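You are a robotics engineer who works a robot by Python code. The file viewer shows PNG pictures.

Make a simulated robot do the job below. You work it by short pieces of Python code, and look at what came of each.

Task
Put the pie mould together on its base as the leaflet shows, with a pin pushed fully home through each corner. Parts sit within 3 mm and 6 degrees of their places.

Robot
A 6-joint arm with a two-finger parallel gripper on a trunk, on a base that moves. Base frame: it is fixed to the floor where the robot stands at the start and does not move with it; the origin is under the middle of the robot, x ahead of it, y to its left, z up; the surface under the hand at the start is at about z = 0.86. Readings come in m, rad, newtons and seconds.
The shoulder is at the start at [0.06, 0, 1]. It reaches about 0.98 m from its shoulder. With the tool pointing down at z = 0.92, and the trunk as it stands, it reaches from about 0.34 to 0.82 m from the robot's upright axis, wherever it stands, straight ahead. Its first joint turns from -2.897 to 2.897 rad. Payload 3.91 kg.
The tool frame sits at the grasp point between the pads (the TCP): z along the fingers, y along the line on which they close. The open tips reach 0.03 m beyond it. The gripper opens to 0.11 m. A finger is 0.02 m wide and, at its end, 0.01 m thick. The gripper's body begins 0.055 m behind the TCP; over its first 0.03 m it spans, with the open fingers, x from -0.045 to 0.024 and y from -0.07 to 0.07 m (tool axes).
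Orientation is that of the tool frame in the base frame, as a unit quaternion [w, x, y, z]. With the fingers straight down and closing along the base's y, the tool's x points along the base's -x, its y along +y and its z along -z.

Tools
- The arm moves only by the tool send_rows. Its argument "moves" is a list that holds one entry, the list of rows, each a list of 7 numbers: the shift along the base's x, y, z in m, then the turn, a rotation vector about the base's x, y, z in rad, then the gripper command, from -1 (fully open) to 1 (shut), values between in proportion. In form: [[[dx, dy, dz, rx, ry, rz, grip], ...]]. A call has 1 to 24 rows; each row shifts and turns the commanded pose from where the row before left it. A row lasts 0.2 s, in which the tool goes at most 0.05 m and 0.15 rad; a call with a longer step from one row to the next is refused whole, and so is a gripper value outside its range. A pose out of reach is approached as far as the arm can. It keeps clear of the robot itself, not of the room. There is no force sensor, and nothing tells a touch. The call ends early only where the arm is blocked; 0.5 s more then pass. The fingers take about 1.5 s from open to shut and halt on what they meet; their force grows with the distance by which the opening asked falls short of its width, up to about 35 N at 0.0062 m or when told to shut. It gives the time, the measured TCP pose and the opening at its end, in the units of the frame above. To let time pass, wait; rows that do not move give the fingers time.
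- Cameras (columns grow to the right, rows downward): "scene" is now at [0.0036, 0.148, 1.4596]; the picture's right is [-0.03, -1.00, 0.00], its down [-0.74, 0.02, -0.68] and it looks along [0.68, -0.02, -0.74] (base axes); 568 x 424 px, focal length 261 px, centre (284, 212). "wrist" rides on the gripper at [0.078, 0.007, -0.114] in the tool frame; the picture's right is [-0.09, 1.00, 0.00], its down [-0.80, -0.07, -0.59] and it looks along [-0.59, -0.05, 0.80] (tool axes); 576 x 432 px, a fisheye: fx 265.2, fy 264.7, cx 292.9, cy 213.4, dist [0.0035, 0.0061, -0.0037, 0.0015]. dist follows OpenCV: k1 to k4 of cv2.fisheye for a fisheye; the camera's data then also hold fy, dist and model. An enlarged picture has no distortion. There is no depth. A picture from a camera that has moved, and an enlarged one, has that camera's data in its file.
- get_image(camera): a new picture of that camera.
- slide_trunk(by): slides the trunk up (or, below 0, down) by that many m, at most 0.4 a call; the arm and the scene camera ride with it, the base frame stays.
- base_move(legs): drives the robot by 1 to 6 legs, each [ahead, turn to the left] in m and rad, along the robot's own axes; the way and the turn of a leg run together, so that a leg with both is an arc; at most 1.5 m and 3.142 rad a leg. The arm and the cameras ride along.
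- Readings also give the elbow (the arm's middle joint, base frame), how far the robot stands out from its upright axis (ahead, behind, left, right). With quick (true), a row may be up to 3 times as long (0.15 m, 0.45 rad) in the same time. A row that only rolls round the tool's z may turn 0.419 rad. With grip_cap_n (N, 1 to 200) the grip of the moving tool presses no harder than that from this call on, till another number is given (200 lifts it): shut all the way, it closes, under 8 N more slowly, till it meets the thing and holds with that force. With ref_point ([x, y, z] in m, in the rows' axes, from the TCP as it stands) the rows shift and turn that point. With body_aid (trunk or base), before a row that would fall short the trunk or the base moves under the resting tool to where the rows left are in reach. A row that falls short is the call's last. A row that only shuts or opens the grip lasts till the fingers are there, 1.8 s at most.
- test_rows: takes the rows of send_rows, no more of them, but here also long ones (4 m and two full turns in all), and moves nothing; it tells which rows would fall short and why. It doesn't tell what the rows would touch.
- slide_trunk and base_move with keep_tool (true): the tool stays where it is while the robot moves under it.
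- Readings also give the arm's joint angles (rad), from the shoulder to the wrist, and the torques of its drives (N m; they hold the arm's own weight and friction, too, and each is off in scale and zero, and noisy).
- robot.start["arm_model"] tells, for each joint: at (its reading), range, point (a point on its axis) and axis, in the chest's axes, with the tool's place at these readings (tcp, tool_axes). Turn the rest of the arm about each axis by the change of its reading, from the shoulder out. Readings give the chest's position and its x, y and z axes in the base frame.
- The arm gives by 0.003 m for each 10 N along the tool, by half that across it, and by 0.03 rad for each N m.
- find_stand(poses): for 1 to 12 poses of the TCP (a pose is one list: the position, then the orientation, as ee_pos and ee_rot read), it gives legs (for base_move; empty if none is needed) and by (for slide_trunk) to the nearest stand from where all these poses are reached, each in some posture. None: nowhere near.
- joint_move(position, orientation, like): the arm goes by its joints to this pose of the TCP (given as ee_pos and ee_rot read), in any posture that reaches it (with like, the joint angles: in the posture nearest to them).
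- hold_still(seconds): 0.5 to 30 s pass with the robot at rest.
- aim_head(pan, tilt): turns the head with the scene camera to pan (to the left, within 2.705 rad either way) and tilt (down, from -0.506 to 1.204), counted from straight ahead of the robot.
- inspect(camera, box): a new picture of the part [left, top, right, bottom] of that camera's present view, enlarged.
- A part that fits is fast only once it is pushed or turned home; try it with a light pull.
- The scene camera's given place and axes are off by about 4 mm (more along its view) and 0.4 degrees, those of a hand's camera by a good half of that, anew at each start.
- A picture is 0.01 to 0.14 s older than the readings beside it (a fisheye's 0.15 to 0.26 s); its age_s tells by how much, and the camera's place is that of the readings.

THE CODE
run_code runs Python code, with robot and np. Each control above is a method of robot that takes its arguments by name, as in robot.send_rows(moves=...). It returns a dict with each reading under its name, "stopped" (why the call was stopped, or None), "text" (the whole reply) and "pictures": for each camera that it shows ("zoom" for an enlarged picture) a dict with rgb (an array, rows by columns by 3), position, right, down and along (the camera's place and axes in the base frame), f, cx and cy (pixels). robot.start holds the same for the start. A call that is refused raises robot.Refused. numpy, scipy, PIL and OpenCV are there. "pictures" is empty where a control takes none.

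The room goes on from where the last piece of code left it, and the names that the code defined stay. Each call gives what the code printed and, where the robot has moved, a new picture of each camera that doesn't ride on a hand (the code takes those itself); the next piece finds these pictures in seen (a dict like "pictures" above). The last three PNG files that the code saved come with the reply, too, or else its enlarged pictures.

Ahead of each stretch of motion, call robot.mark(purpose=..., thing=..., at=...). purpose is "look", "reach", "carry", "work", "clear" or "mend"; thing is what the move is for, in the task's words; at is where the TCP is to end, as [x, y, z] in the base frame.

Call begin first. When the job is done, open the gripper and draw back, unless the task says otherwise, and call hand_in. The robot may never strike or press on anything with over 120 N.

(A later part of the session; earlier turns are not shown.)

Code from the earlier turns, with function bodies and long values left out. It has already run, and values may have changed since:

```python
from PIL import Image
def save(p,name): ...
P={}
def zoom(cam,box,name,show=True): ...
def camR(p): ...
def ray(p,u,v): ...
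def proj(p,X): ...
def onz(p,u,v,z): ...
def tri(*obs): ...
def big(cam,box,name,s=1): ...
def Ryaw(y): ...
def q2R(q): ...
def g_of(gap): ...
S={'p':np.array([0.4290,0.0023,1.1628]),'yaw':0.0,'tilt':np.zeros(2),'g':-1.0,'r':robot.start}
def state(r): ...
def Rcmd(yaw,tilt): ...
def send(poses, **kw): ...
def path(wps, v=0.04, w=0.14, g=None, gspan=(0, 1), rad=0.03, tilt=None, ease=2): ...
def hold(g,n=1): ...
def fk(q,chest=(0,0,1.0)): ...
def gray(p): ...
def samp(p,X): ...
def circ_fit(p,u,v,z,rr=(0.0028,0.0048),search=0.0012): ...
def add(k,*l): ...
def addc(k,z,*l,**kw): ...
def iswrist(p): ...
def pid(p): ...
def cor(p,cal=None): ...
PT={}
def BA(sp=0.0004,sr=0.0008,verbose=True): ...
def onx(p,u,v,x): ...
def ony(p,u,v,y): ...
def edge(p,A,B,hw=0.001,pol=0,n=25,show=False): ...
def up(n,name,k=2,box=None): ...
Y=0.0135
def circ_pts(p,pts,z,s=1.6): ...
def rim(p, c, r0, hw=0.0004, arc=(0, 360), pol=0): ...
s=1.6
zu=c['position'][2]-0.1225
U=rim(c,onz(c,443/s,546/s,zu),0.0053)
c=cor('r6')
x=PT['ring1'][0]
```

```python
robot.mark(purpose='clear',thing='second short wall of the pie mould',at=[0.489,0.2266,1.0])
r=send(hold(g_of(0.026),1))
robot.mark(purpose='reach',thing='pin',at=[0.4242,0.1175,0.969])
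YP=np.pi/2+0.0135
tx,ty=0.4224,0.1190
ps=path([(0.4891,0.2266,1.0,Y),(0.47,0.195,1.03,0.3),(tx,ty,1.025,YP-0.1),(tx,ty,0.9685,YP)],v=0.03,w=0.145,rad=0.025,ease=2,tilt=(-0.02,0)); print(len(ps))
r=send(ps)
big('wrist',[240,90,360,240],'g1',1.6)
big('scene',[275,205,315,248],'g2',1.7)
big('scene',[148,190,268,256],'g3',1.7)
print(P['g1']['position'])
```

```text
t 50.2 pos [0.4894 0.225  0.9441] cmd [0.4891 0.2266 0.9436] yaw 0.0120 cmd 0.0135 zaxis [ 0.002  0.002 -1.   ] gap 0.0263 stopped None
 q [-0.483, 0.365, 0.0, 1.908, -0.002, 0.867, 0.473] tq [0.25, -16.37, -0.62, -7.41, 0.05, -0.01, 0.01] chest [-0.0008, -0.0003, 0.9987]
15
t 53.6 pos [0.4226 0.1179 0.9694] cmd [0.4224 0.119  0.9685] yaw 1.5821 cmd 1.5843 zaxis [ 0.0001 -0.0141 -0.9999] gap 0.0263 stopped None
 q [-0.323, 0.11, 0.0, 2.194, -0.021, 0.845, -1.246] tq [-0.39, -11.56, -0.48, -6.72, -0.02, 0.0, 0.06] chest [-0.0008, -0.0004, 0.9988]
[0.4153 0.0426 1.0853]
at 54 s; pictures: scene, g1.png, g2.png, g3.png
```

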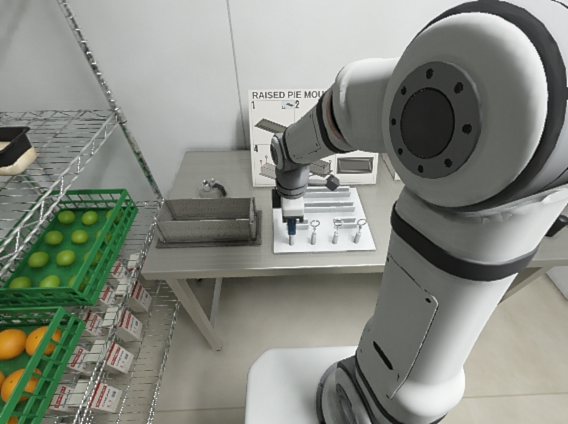

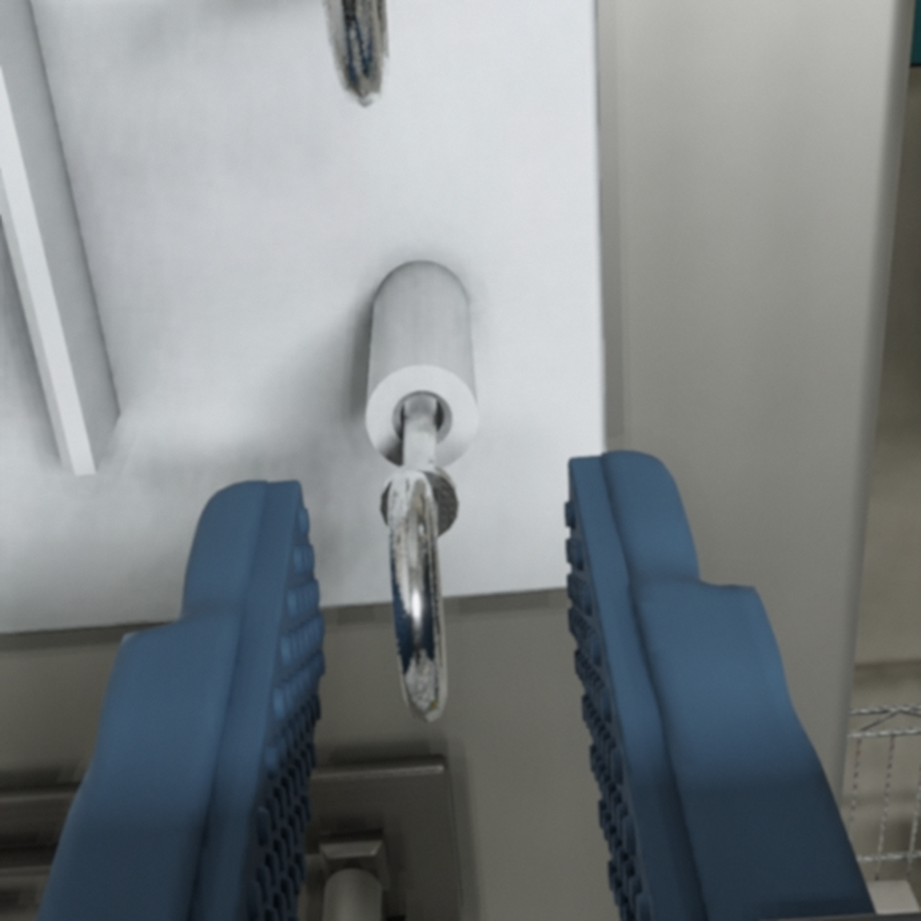

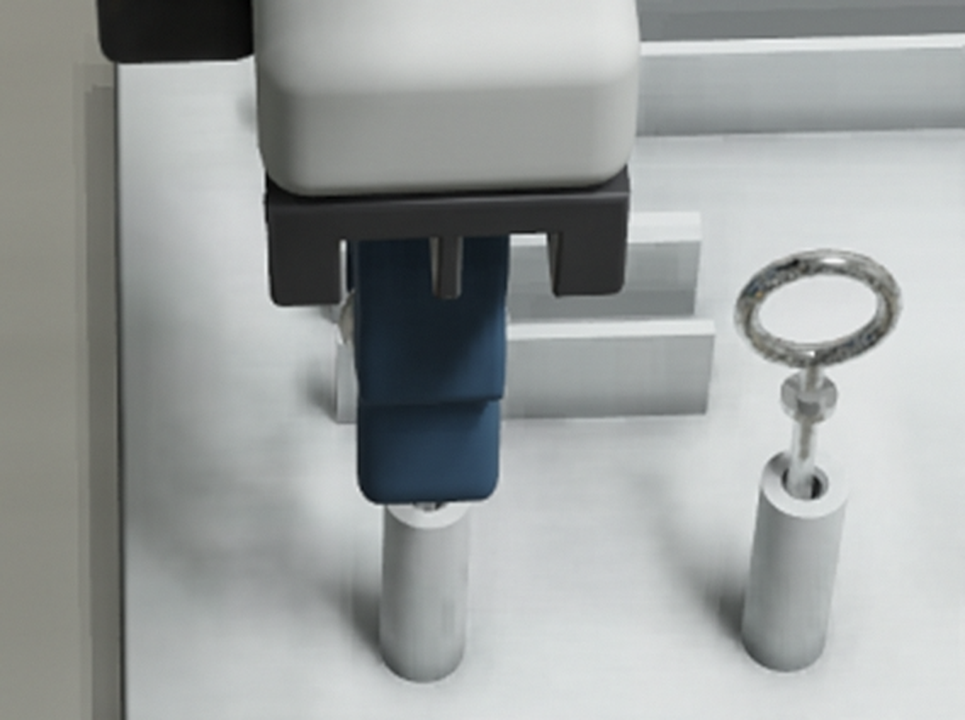

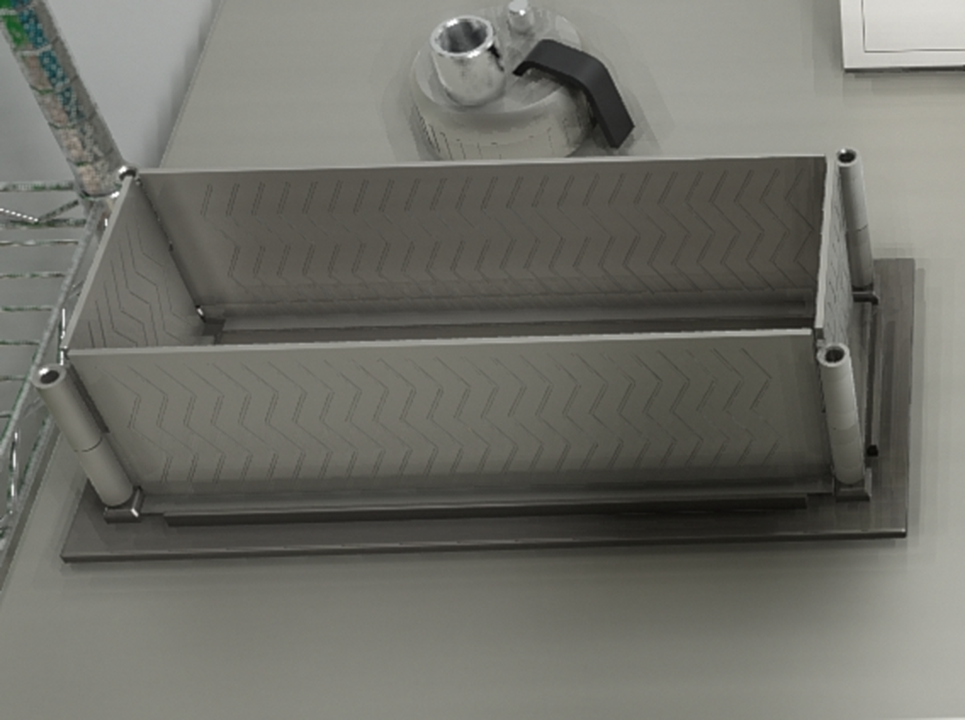

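```python
c=cor('g1');s=1.6; print(c['position'])
zt=c['position'][2]-0.1462
a=onz(c,300/s,482/s,zt);b=onz(c,569/s,460/s,zt);print('tips',a,b,(a+b)/2,np.linalg.norm(a-b))
print('ring',onz(c,418/s,595/s,0.9516),'collar',onz(c,420/s,502/s,0.9295),'holder',rim(c,onz(c,422/s,418/s,0.9087),0.007,arc=(170,370)))
s=1.7
print('finger scene',onx(cor('g2'),427/s,502/s,0.4225-0.023),'ring edges',onx(cor('g2'),338/s,320/s,0.4242))
big('scene',[150,193,180,230],'g4',1.8); big('scene',[236,193,266,230],'g5',1.8)
```

```text
[0.418  0.0433 1.0856]
tips [0.4355 0.1092 0.9394] [0.4071 0.109  0.9394] [0.4213 0.1091 0.9394] 0.02843322722583777
ring [0.4236 0.117  0.9516] collar [0.4234 0.1172 0.9295] holder (array([0.423 , 0.1159, 0.9087]), np.float64(7.03), 0.021)
finger scene [0.3995 0.1172 0.9386] ring edges [0.4242 0.1299 0.9518]
at 54 s; pictures: g4.png, g5.png
```

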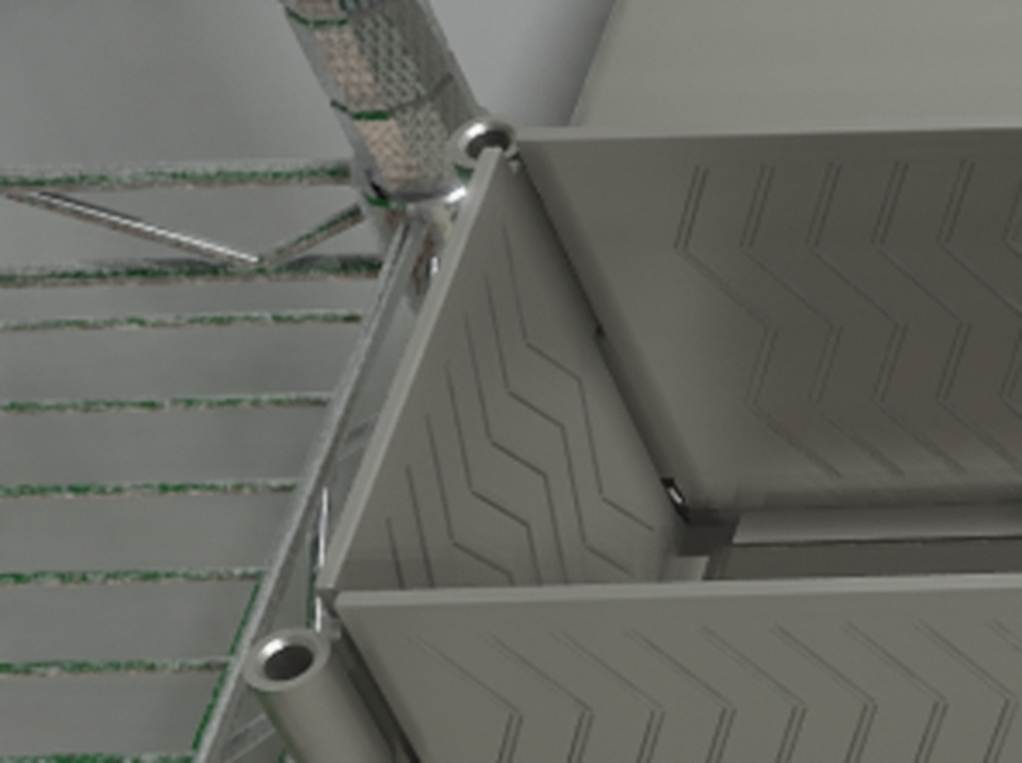

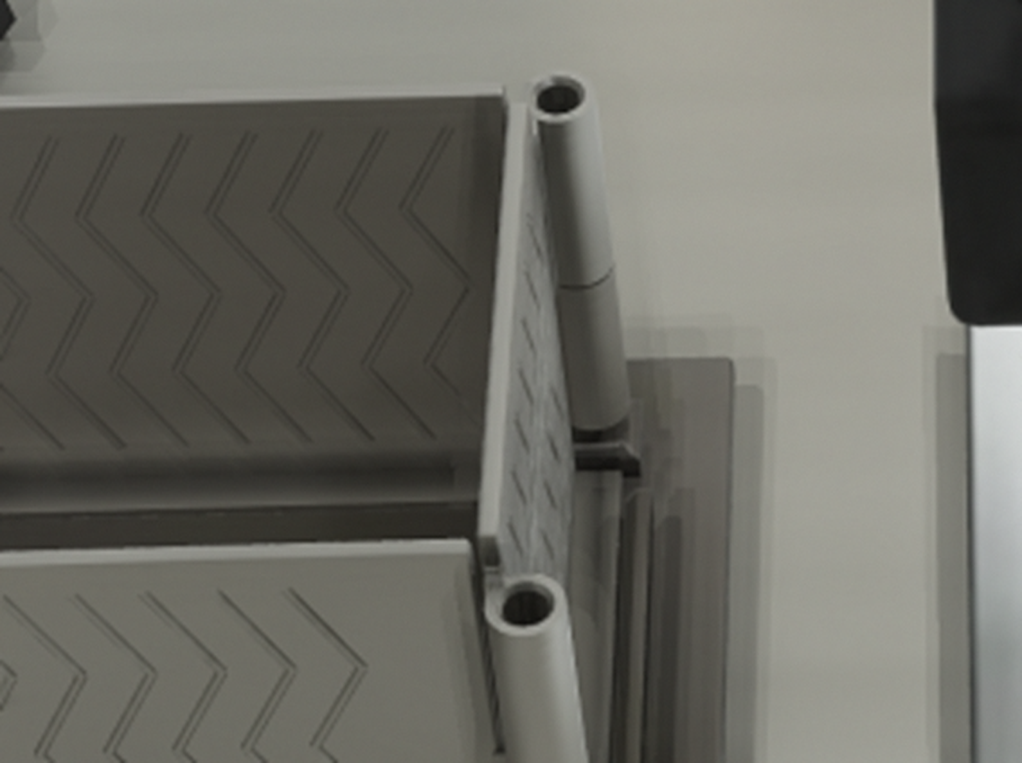

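```python
s=1.8;ZS=0.9380
H={'nL':onz(cor('g4'),287/s,659/s,ZS),'fL':onz(cor('g4'),484/s,140/s,ZS),'fR':onz(cor('g5'),560/s,98/s,ZS),'nR':onz(cor('g5'),527/s,604/s,ZS)}
print(H)
tx=0.4244
p0=np.array([tx,ty,0.9685])
r=send([(p0,YP,S['tilt'].copy(),g_of(0.018)),(p0,YP,S['tilt'].copy(),1.0)])
big('wrist',[260,100,340,200],'g6',1.6)
robot.mark(purpose='carry',thing='pin',at=[float(H['nR'][0]),float(H['nR'][1]),1.05])
hx,hy=H['nR'][0]-0.0005,H['nR'][1]+0.002
ps=path([(tx,ty+0.001,1.066,YP),(hx,hy,1.066,YP),(hx,hy,1.049,YP)],v=0.025,rad=0.025,ease=3)
n0=sum(1 for q in ps if q[0][2]<1.025 and q[0][1]<0.13)
ps=[(q[0],q[1],np.array([-0.02*(1-np.clip((i+1-n0)/5,0,1)),0]),q[3]) for i,q in enumerate(ps)]
print(len(ps),n0); r=send(ps)
big('wrist',[260,90,340,170],'g7',1.6)
big('scene',[236,190,272,235],'g8',1.8)
print(P['g7']['position'])
```

```text
{'nL': array([0.4408, 0.4718, 0.938 ]), 'fL': array([0.5335, 0.4736, 0.938 ]), 'fR': array([0.536 , 0.2204, 0.938 ]), 'nR': array([0.4441, 0.2197, 0.938 ])}
t 54.3 pos [0.4243 0.1177 0.969 ] cmd [0.4244 0.119  0.9685] yaw 1.5821 cmd 1.5843 zaxis [ 0.0001 -0.0141 -0.9999] gap 0.0034 stopped None
 q [-0.321, 0.112, 0.0, 2.187, -0.021, 0.846, -1.246] tq [0.13, -10.25, -0.52, -6.77, 0.0, -0.14, 0.0] chest [-0.0009, -0.0004, 0.9987]
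11 3
t 56.9 pos [0.4435 0.2198 1.0485] cmd [0.4436 0.2217 1.049 ] yaw 1.5821 cmd 1.5843 zaxis [ 0.     -0.0028 -1.    ] gap 0.0036 stopped None
 q [-0.525, 0.148, 0.0, 1.899, -0.003, 1.094, -1.054] tq [-0.01, -13.2, -0.42, -7.88, 0.03, -0.01, 0.01] chest [-0.0008, -0.0003, 0.9987]
[0.4385 0.1445 1.1646]
at 57 s; pictures: scene, g6.png, g7.png, g8.png
```

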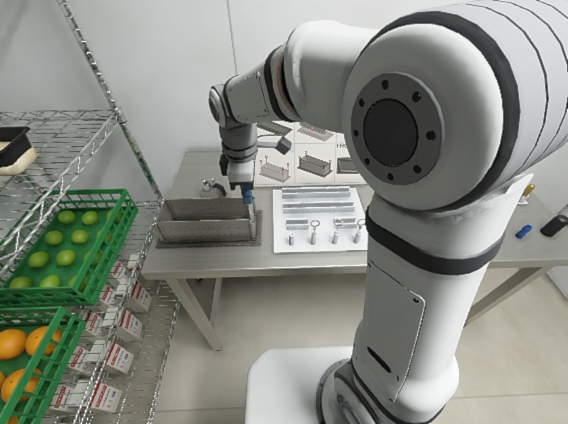

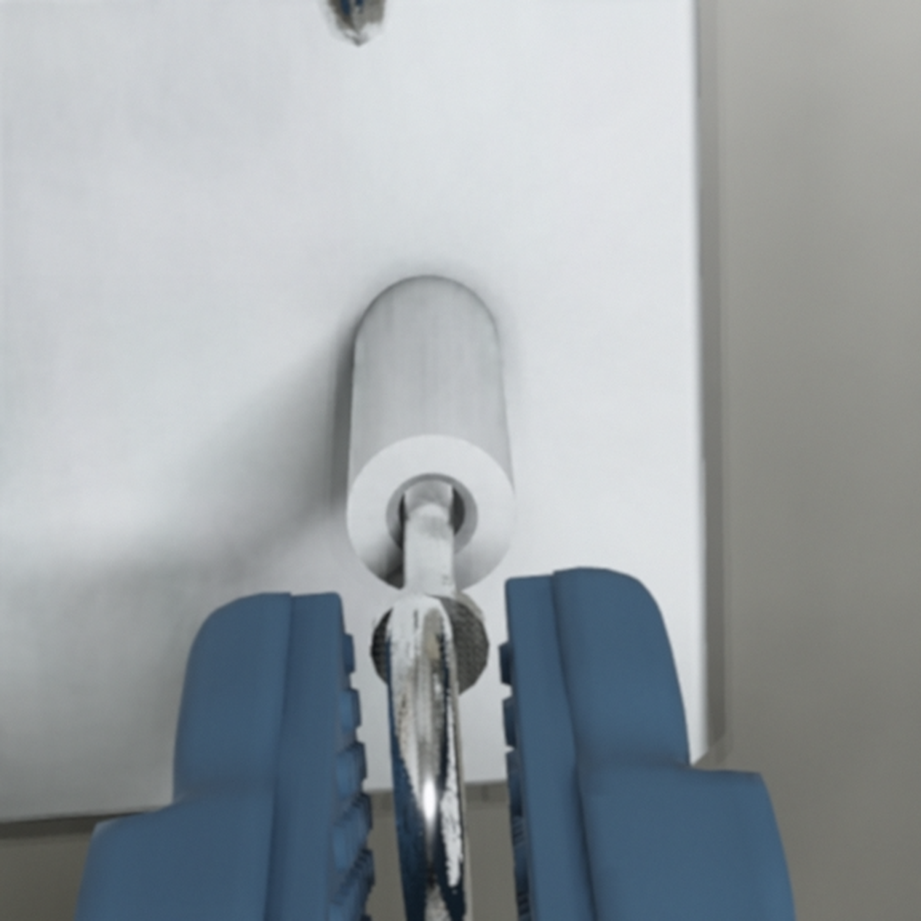

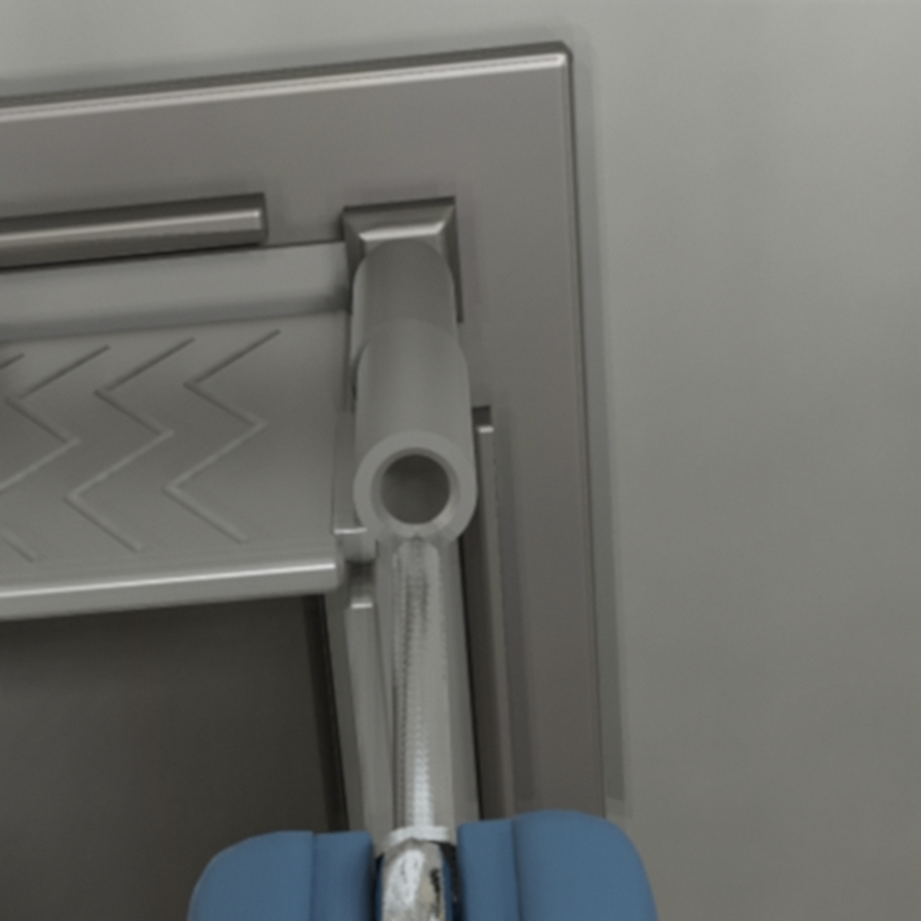

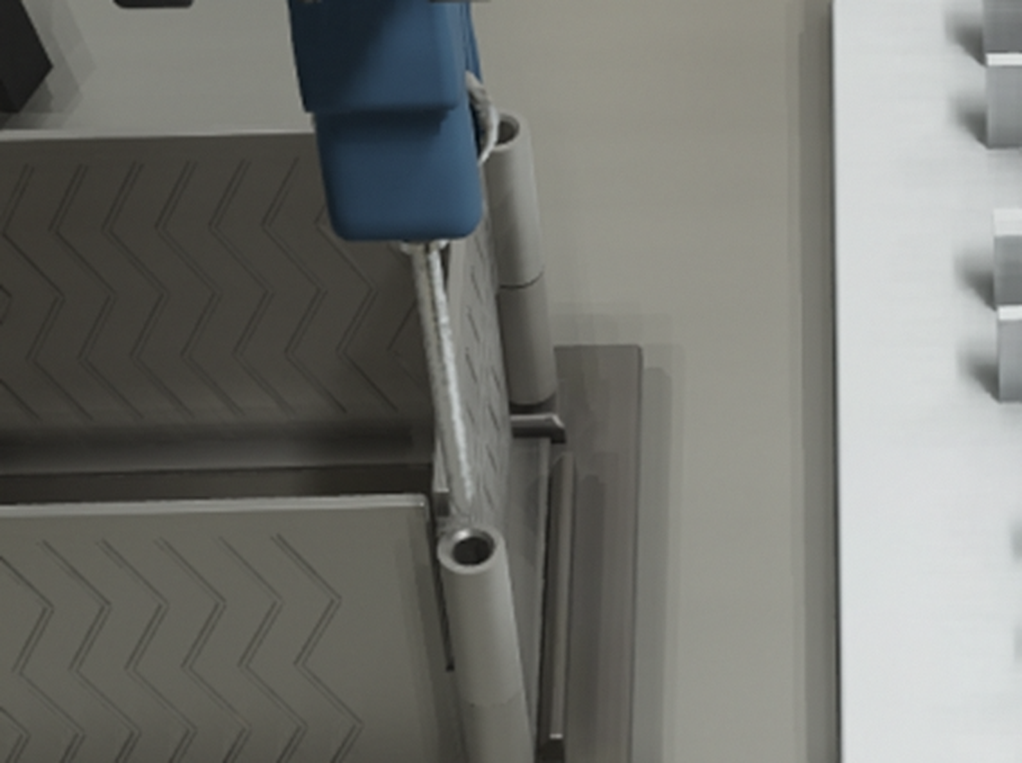

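```python
def enh(cam,box,name,s,crop=None,gain=2.2):
    z=zoom(cam,box,name,False); a=np.asarray(z['rgb'],float); m=np.median(a)
    im=Image.fromarray(np.clip((a-m)*gain+115,0,255).astype(np.uint8)); im=im.resize((int(im.width*s),int(im.height*s)),Image.LANCZOS); im.save(name+'.png'); return z
enh('wrist',[272,118,320,166],'g9',1.6); enh('scene',[243,203,263,226],'h1',1.8)
print(P['g9']['f'],P['h1']['f'])
```

```text
2148.7 4175.5
at 57 s; pictures: g9.png, h1.png
```

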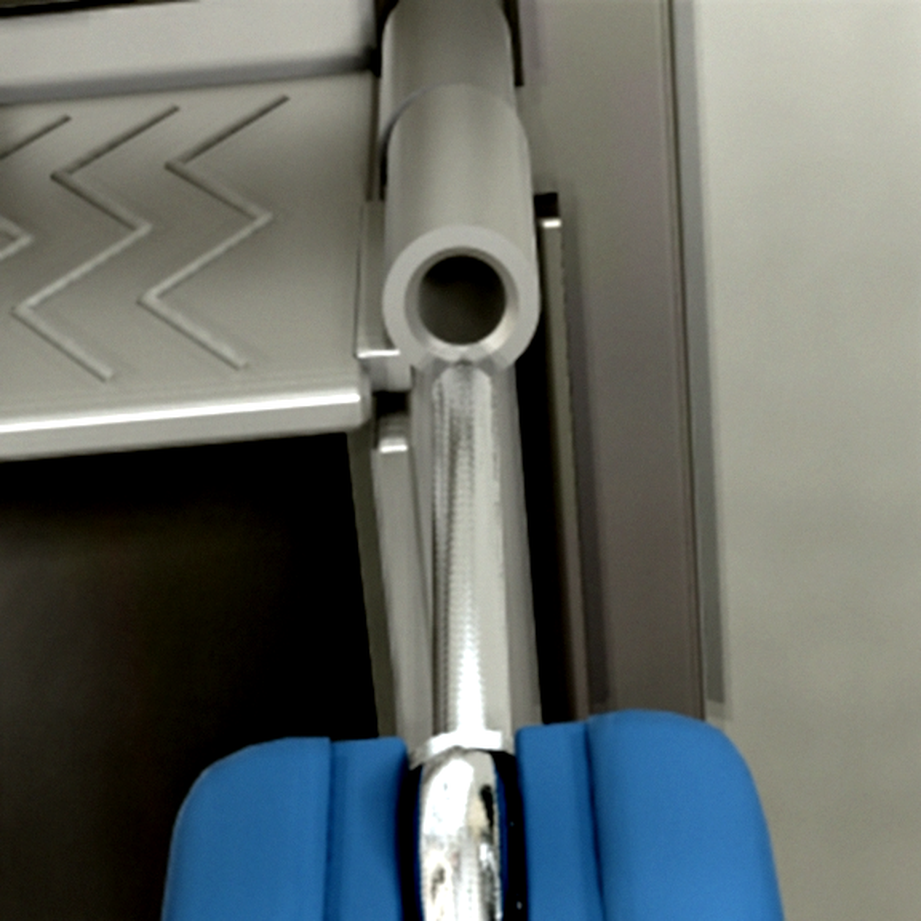

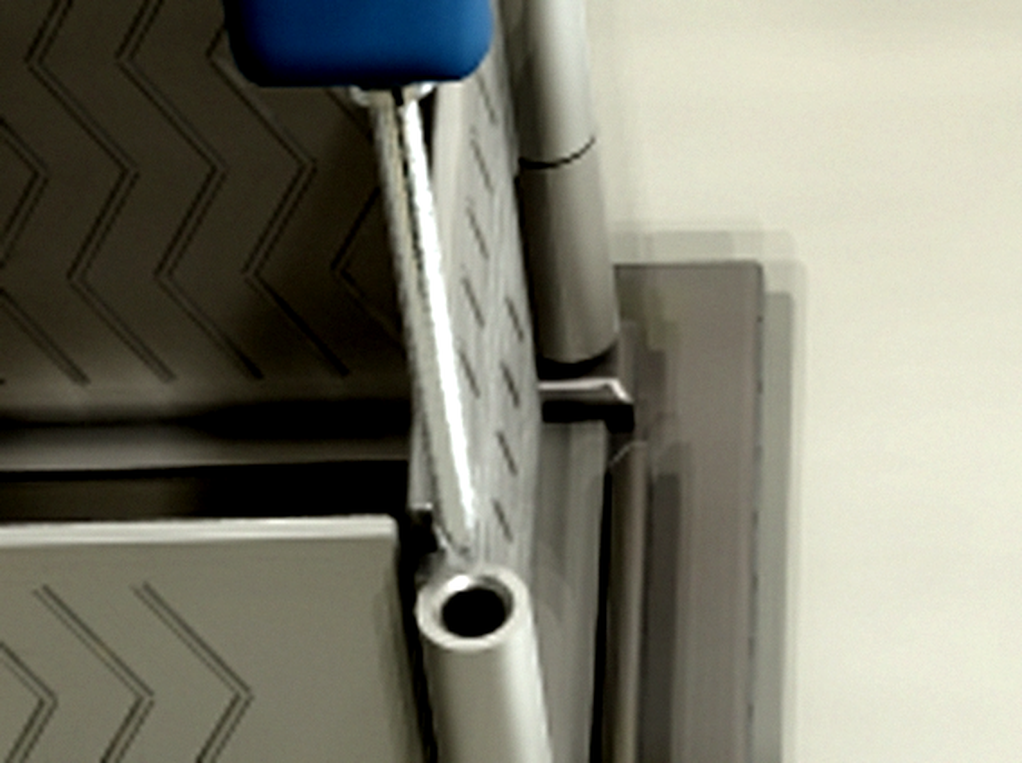

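```python
def pinrel(w,sw,hw_,tw,uw,sc,ss,hs,ts,us,z=ZS):
    # w,sc: picture names; h hole, t tip, u upper point on the shaft
    N=[];D=[];C=[]
    for n,s,h,t,u in[(w,sw,hw_,tw,uw),(sc,ss,hs,ts,us)]:
        c=cor(n);hole=onz(c,h[0]/s,h[1]/s,z);o,d1=ray(c,t[0]/s,t[1]/s);_,d2=ray(c,u[0]/s,u[1]/s)
        nr=np.cross(d1,d2);nr/=np.linalg.norm(nr);N.append(nr);D.append(nr@(o-hole));C.append((o-hole,d1));print(n,'hole',hole)
    N=np.array(N);D=np.array(D)
    at=lambda dz:np.linalg.solve(N[:,:2],D-N[:,2]*dz)
    A=sum(np.eye(3)-np.outer(d,d) for o,d in C);b=sum((np.eye(3)-np.outer(d,d))@o for o,d in C);T=np.linalg.solve(A,b)
    print('tip rel mm',T*1e3,'axis at tip',at(T[2])*1e3,'axis 60 up',at(T[2]+.06)*1e3,'lean',(at(.06)-at(0))/.06)
    return T,at(T[2]),(at(.06)-at(0))/.06
pinrel('g9',1.6,(461.5,301),(460,358),(469,720),'h1',1.8,(473,608),(461.5,556),(397,110))
```

```text
g9 hole [0.4442 0.2203 0.938 ]
h1 hole [0.4438 0.2199 0.938 ]
tip rel mm [0.1662 0.8103 7.3021] axis at tip [0.2262 0.442 ] axis 60 up [0.3426 0.8244] lean [0.0019 0.0064]
at 57 s; pictures: none, as the robot has not moved
```

```python
robot.mark(purpose='work',thing='pin',at=[float(H['nR'][0]),float(H['nR'][1]),0.979])
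hx+=0.0002;hy-=0.0005
r=send(path([(hx,hy,1.044,YP),(hx,hy,0.992,YP)],v=0.007,rad=0.002))
big('wrist',[260,110,340,190],'h2',1.6)
big('scene',[236,200,272,247],'h3',1.8)
```

```text
t 59.3 pos [0.4449 0.2208 0.9919] cmd [0.4438 0.2212 0.992 ] yaw 1.5821 cmd 1.5843 zaxis [ 0.     -0.0028 -1.    ] gap 0.0036 stopped None
 q [-0.522, 0.213, 0.0, 1.981, -0.003, 0.948, -1.058] tq [0.48, -13.98, -0.74, -8.03, 0.07, 0.0, 0.02] chest [-0.0007, -0.0003, 0.9987]
at 59 s; pictures: scene, h2.png, h3.png
```

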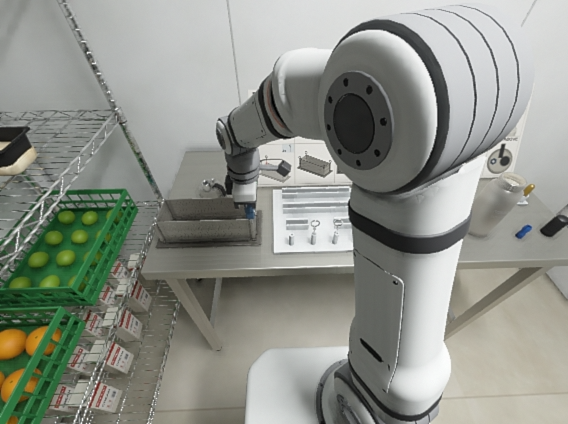

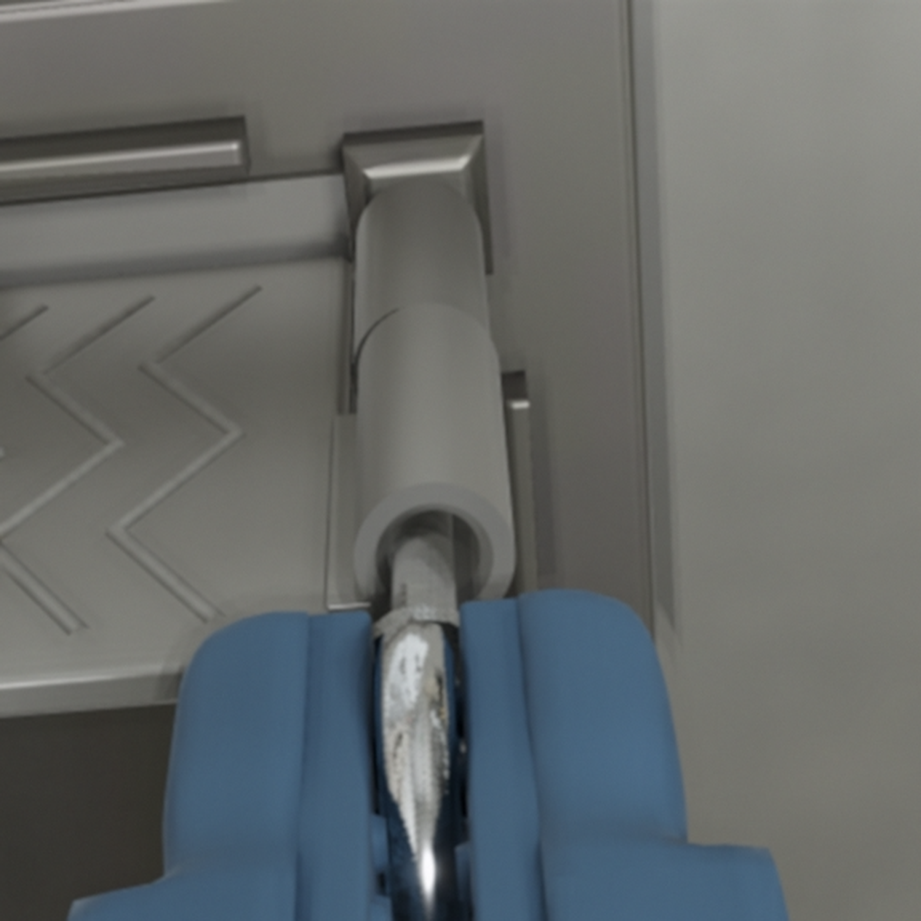

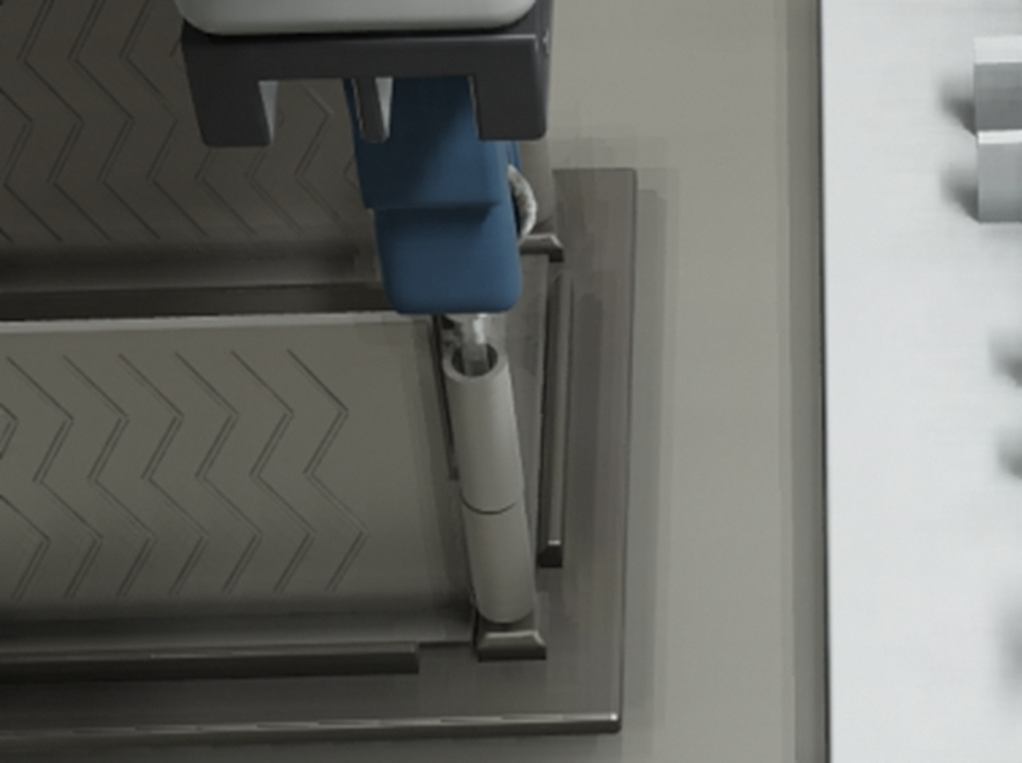

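```python
r=send(path([(hx-0.0002,hy,0.9768,YP)],v=0.005))
big('wrist',[260,110,340,190],'h4',1.6)
big('scene',[236,200,272,247],'h5',1.8)
print(P['h4']['position'])
```

```text
t 60.4 pos [0.4439 0.2199 0.979 ] cmd [0.4436 0.2212 0.9768] yaw 1.5821 cmd 1.5843 zaxis [ 0.0028  0.     -1.    ] gap 0.0036 stopped None
 q [-0.522, 0.229, 0.0, 2.004, -0.005, 0.908, -1.058] tq [-0.09, -12.25, -0.19, -5.73, -0.02, 0.02, 0.0] chest [-0.0011, -0.0005, 0.9989]
[0.4377 0.1426 1.0952]
at 60 s; pictures: scene, h4.png, h5.png
```

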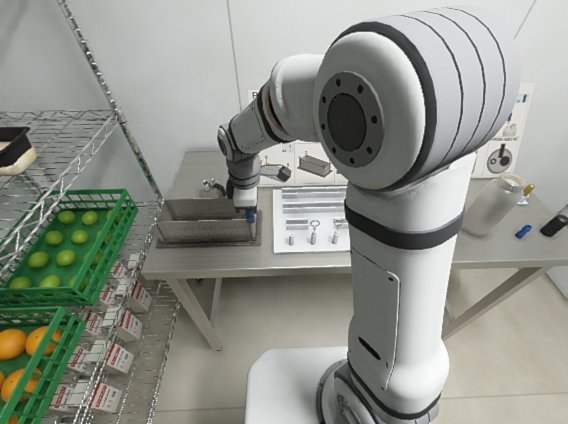

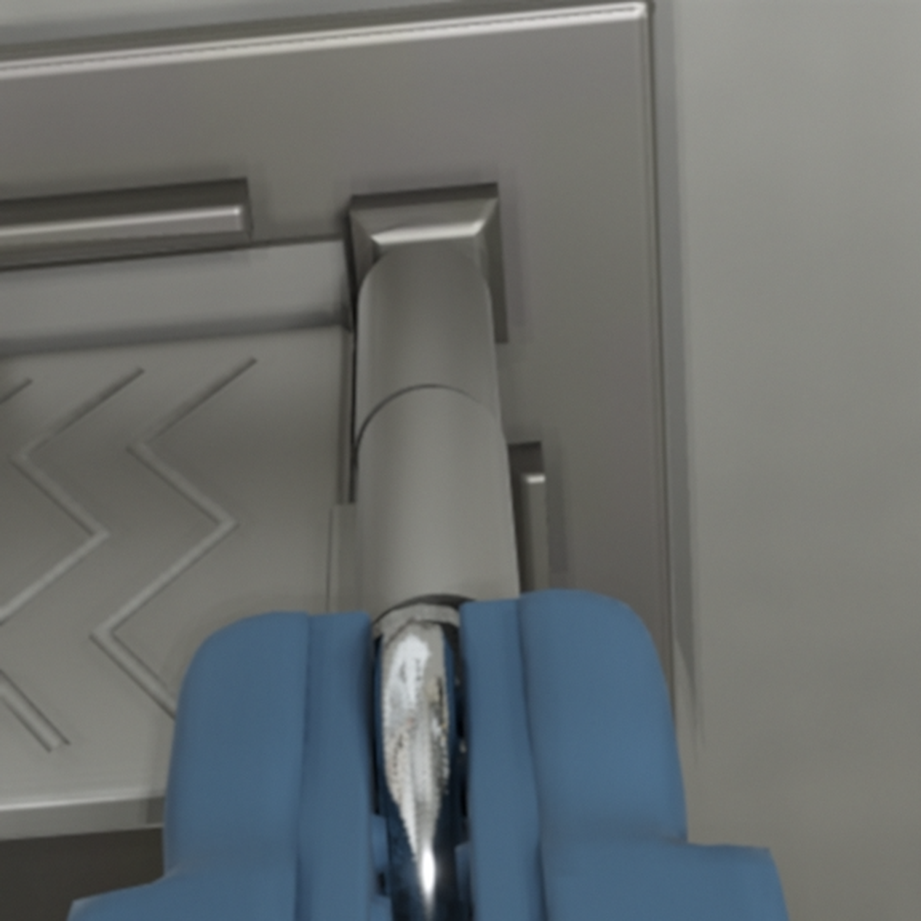

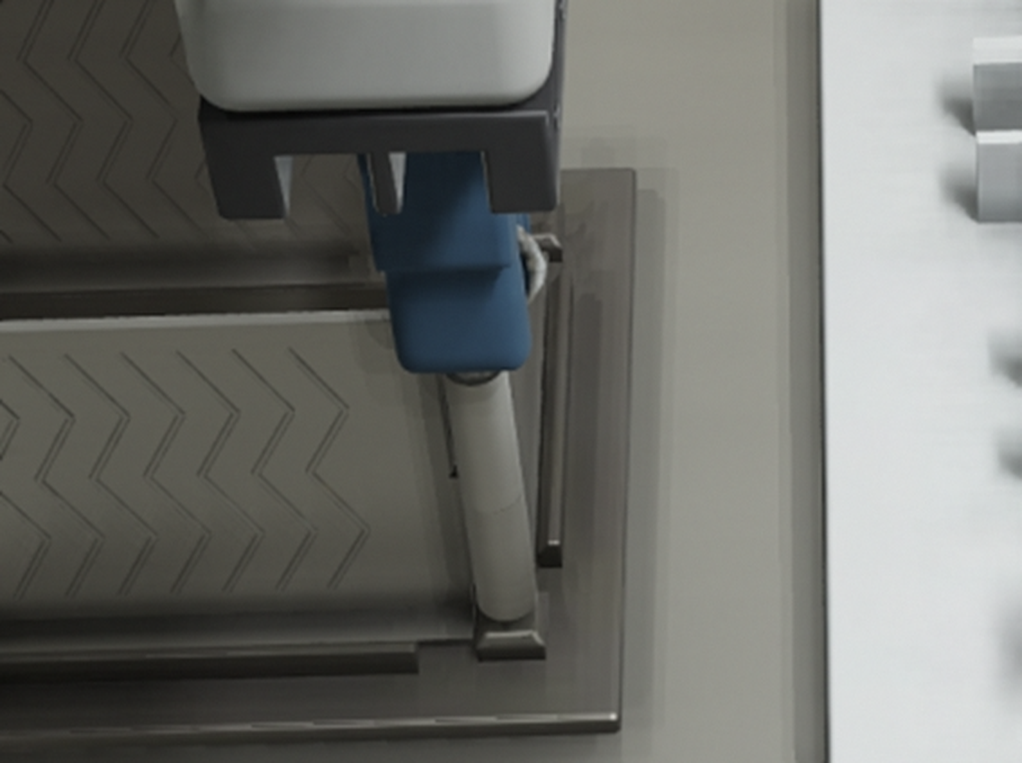

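```python
enh('wrist',[278,140,312,174],'h6',1.6,gain=1.8); enh('scene',[244,214,262,234],'h7',1.8,gain=1.8)
big('wrist',[150,90,320,230],'h8',1.6)
```

```text
at 60 s; pictures: h6.png, h7.png, h8.png
```

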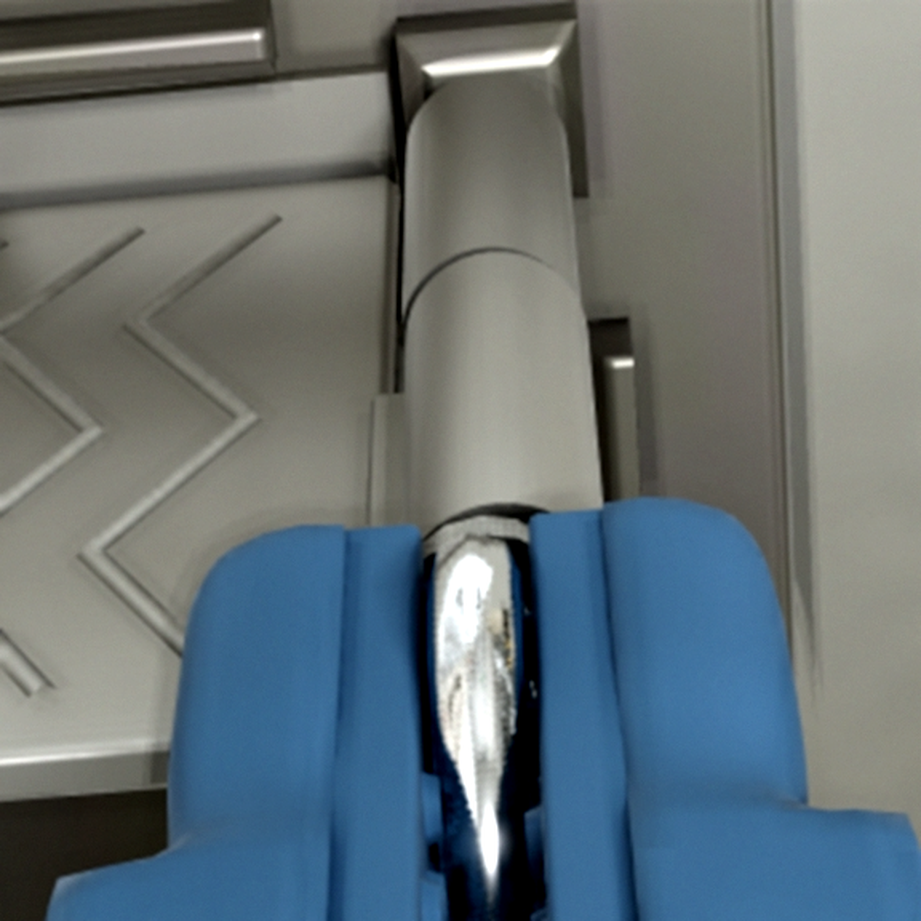

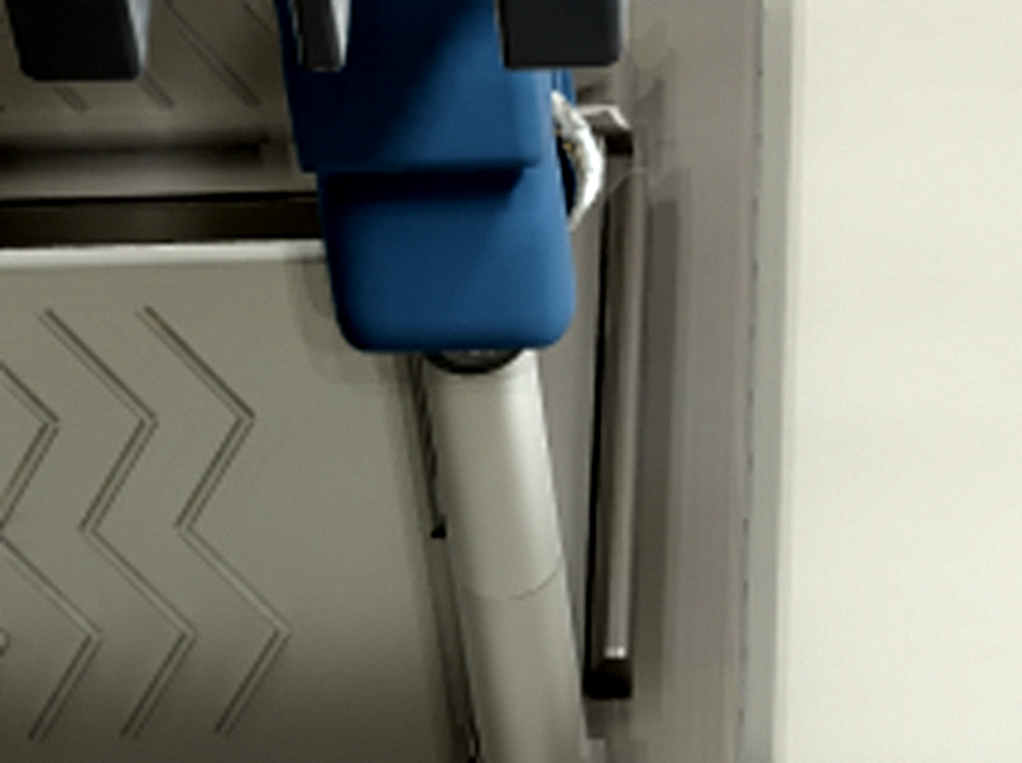

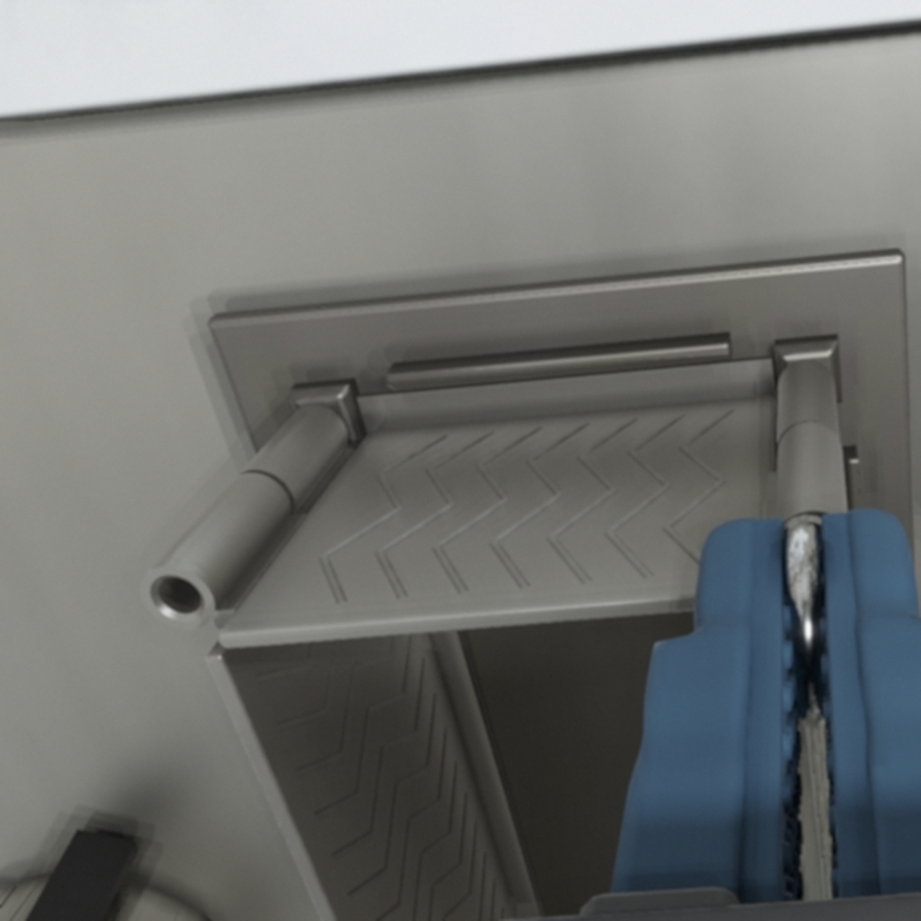

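```python
r=send(path([(hx-0.0002,hy,0.9738,YP)],v=0.005))
enh('wrist',[278,140,312,174],'h9',1.6,gain=1.8); enh('scene',[244,214,262,234],'i1',1.8,gain=1.8)
print(P['h9']['position'])
```

```text
t 60.9 pos [0.4441 0.2199 0.9789] cmd [0.4436 0.2212 0.9738] yaw 1.5793 cmd 1.5843 zaxis [ 0.0057 -0.0028 -1.    ] gap 0.0036 stopped None
 q [-0.522, 0.229, 0.0, 2.004, -0.005, 0.906, -1.058] tq [-0.09, -8.84, -0.48, -4.43, 0.13, -0.23, -0.01] chest [-0.0014, -0.0006, 0.9989]
[0.4378 0.1425 1.0951]
at 61 s; pictures: scene, h9.png, i1.png
```

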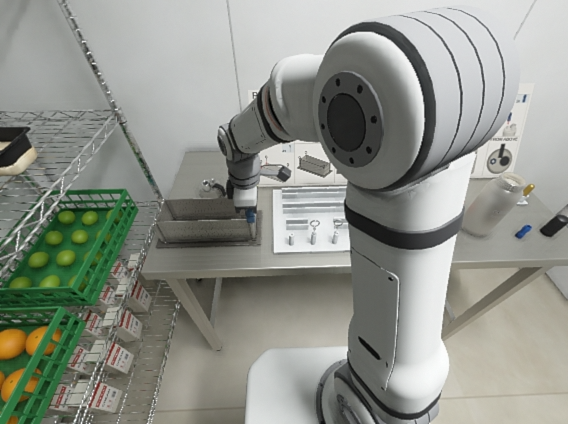

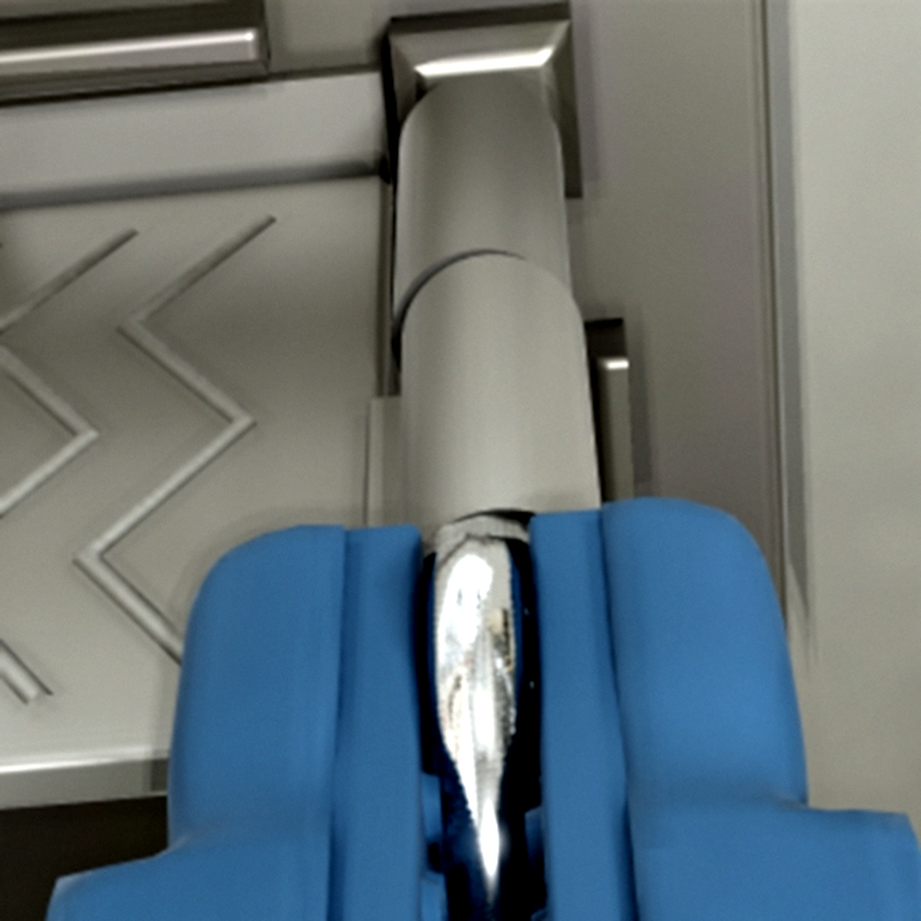

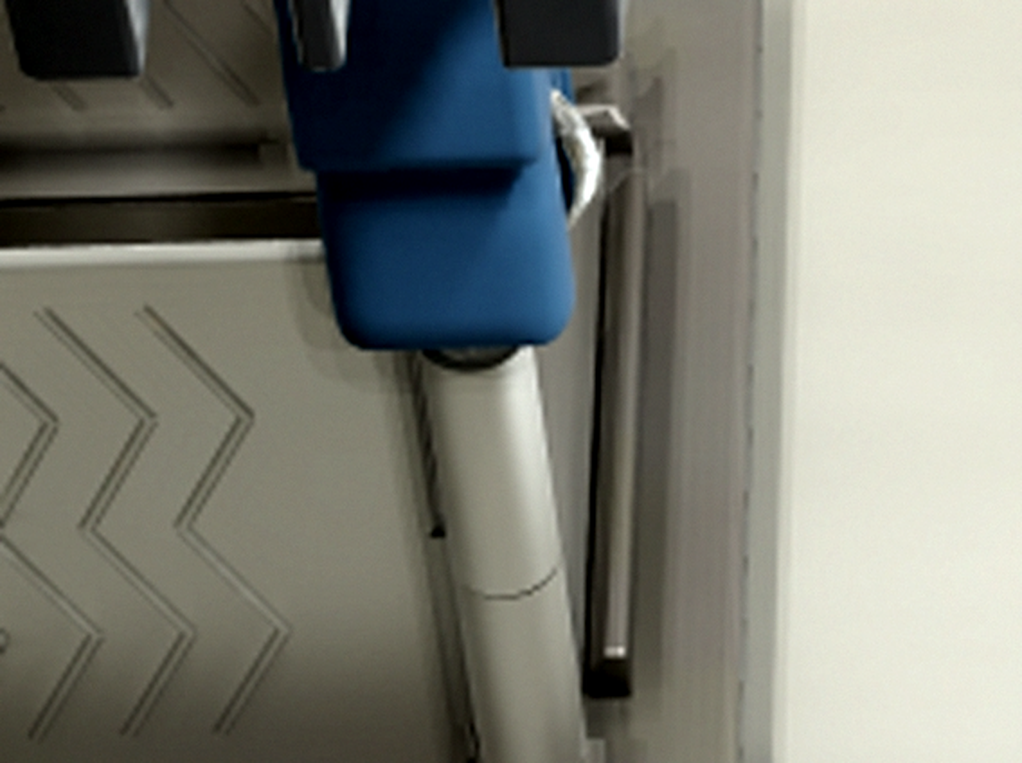

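```python
def release_pin():
    p=S['p'].copy(); p[2]=0.9790
    robot.mark(purpose='clear',thing='pin',at=[float(p[0]),float(p[1]),1.02])
    return send([(p,S['yaw'],S['tilt'].copy(),1.0),(p,S['yaw'],S['tilt'].copy(),g_of(0.024))])
def reach_pin(k,dx=0.0002,dy=0.0018):
    g=PT[k]; tx,ty=g[0]+dx,g[1]+dy
    robot.mark(purpose='reach',thing='pin',at=[float(g[0]),float(g[1]),0.969])
    ps=path([(S['p'][0],S['p'][1],1.035,S['yaw']),(tx,ty,1.035,YP),(tx,ty,0.9685,YP)],v=0.036,rad=0.025,ease=3,tilt=(-0.022,0))
    print(len(ps)); return send(ps)
r=release_pin()
enh('wrist',[270,130,320,200],'i2',1.6,gain=1.5)
r=reach_pin('ring2')
big('wrist',[240,90,360,240],'i3',1.6)
big('scene',[236,193,272,247],'i4',1.8)
big('scene',[296,205,336,248],'i5',1.7)
```

```text
t 61.8 pos [0.4449 0.2214 0.9799] cmd [0.4436 0.2212 0.979 ] yaw 1.5821 cmd 1.5843 zaxis [-0.0014 -0.0014 -1.    ] gap 0.0242 stopped None
 q [-0.52, 0.229, 0.0, 2.0, -0.002, 0.915, -1.061] tq [-0.03, -13.91, -0.59, -7.49, 0.04, 0.05, 0.02] chest [-0.0008, -0.0004, 0.9987]
10
t 64.3 pos [0.4251 0.0589 0.9685] cmd [0.4251 0.0587 0.9685] yaw 1.5821 cmd 1.5843 zaxis [-0.0013 -0.0184 -0.9998] gap 0.0242 stopped None
 q [-0.168, 0.086, 0.0, 2.225, -0.024, 0.836, -1.398] tq [-0.03, -10.92, -0.43, -6.89, -0.03, 0.06, 0.03] chest [-0.0009, -0.0003, 0.9988]
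at 64 s; pictures: scene, i3.png, i4.png, i5.png
```

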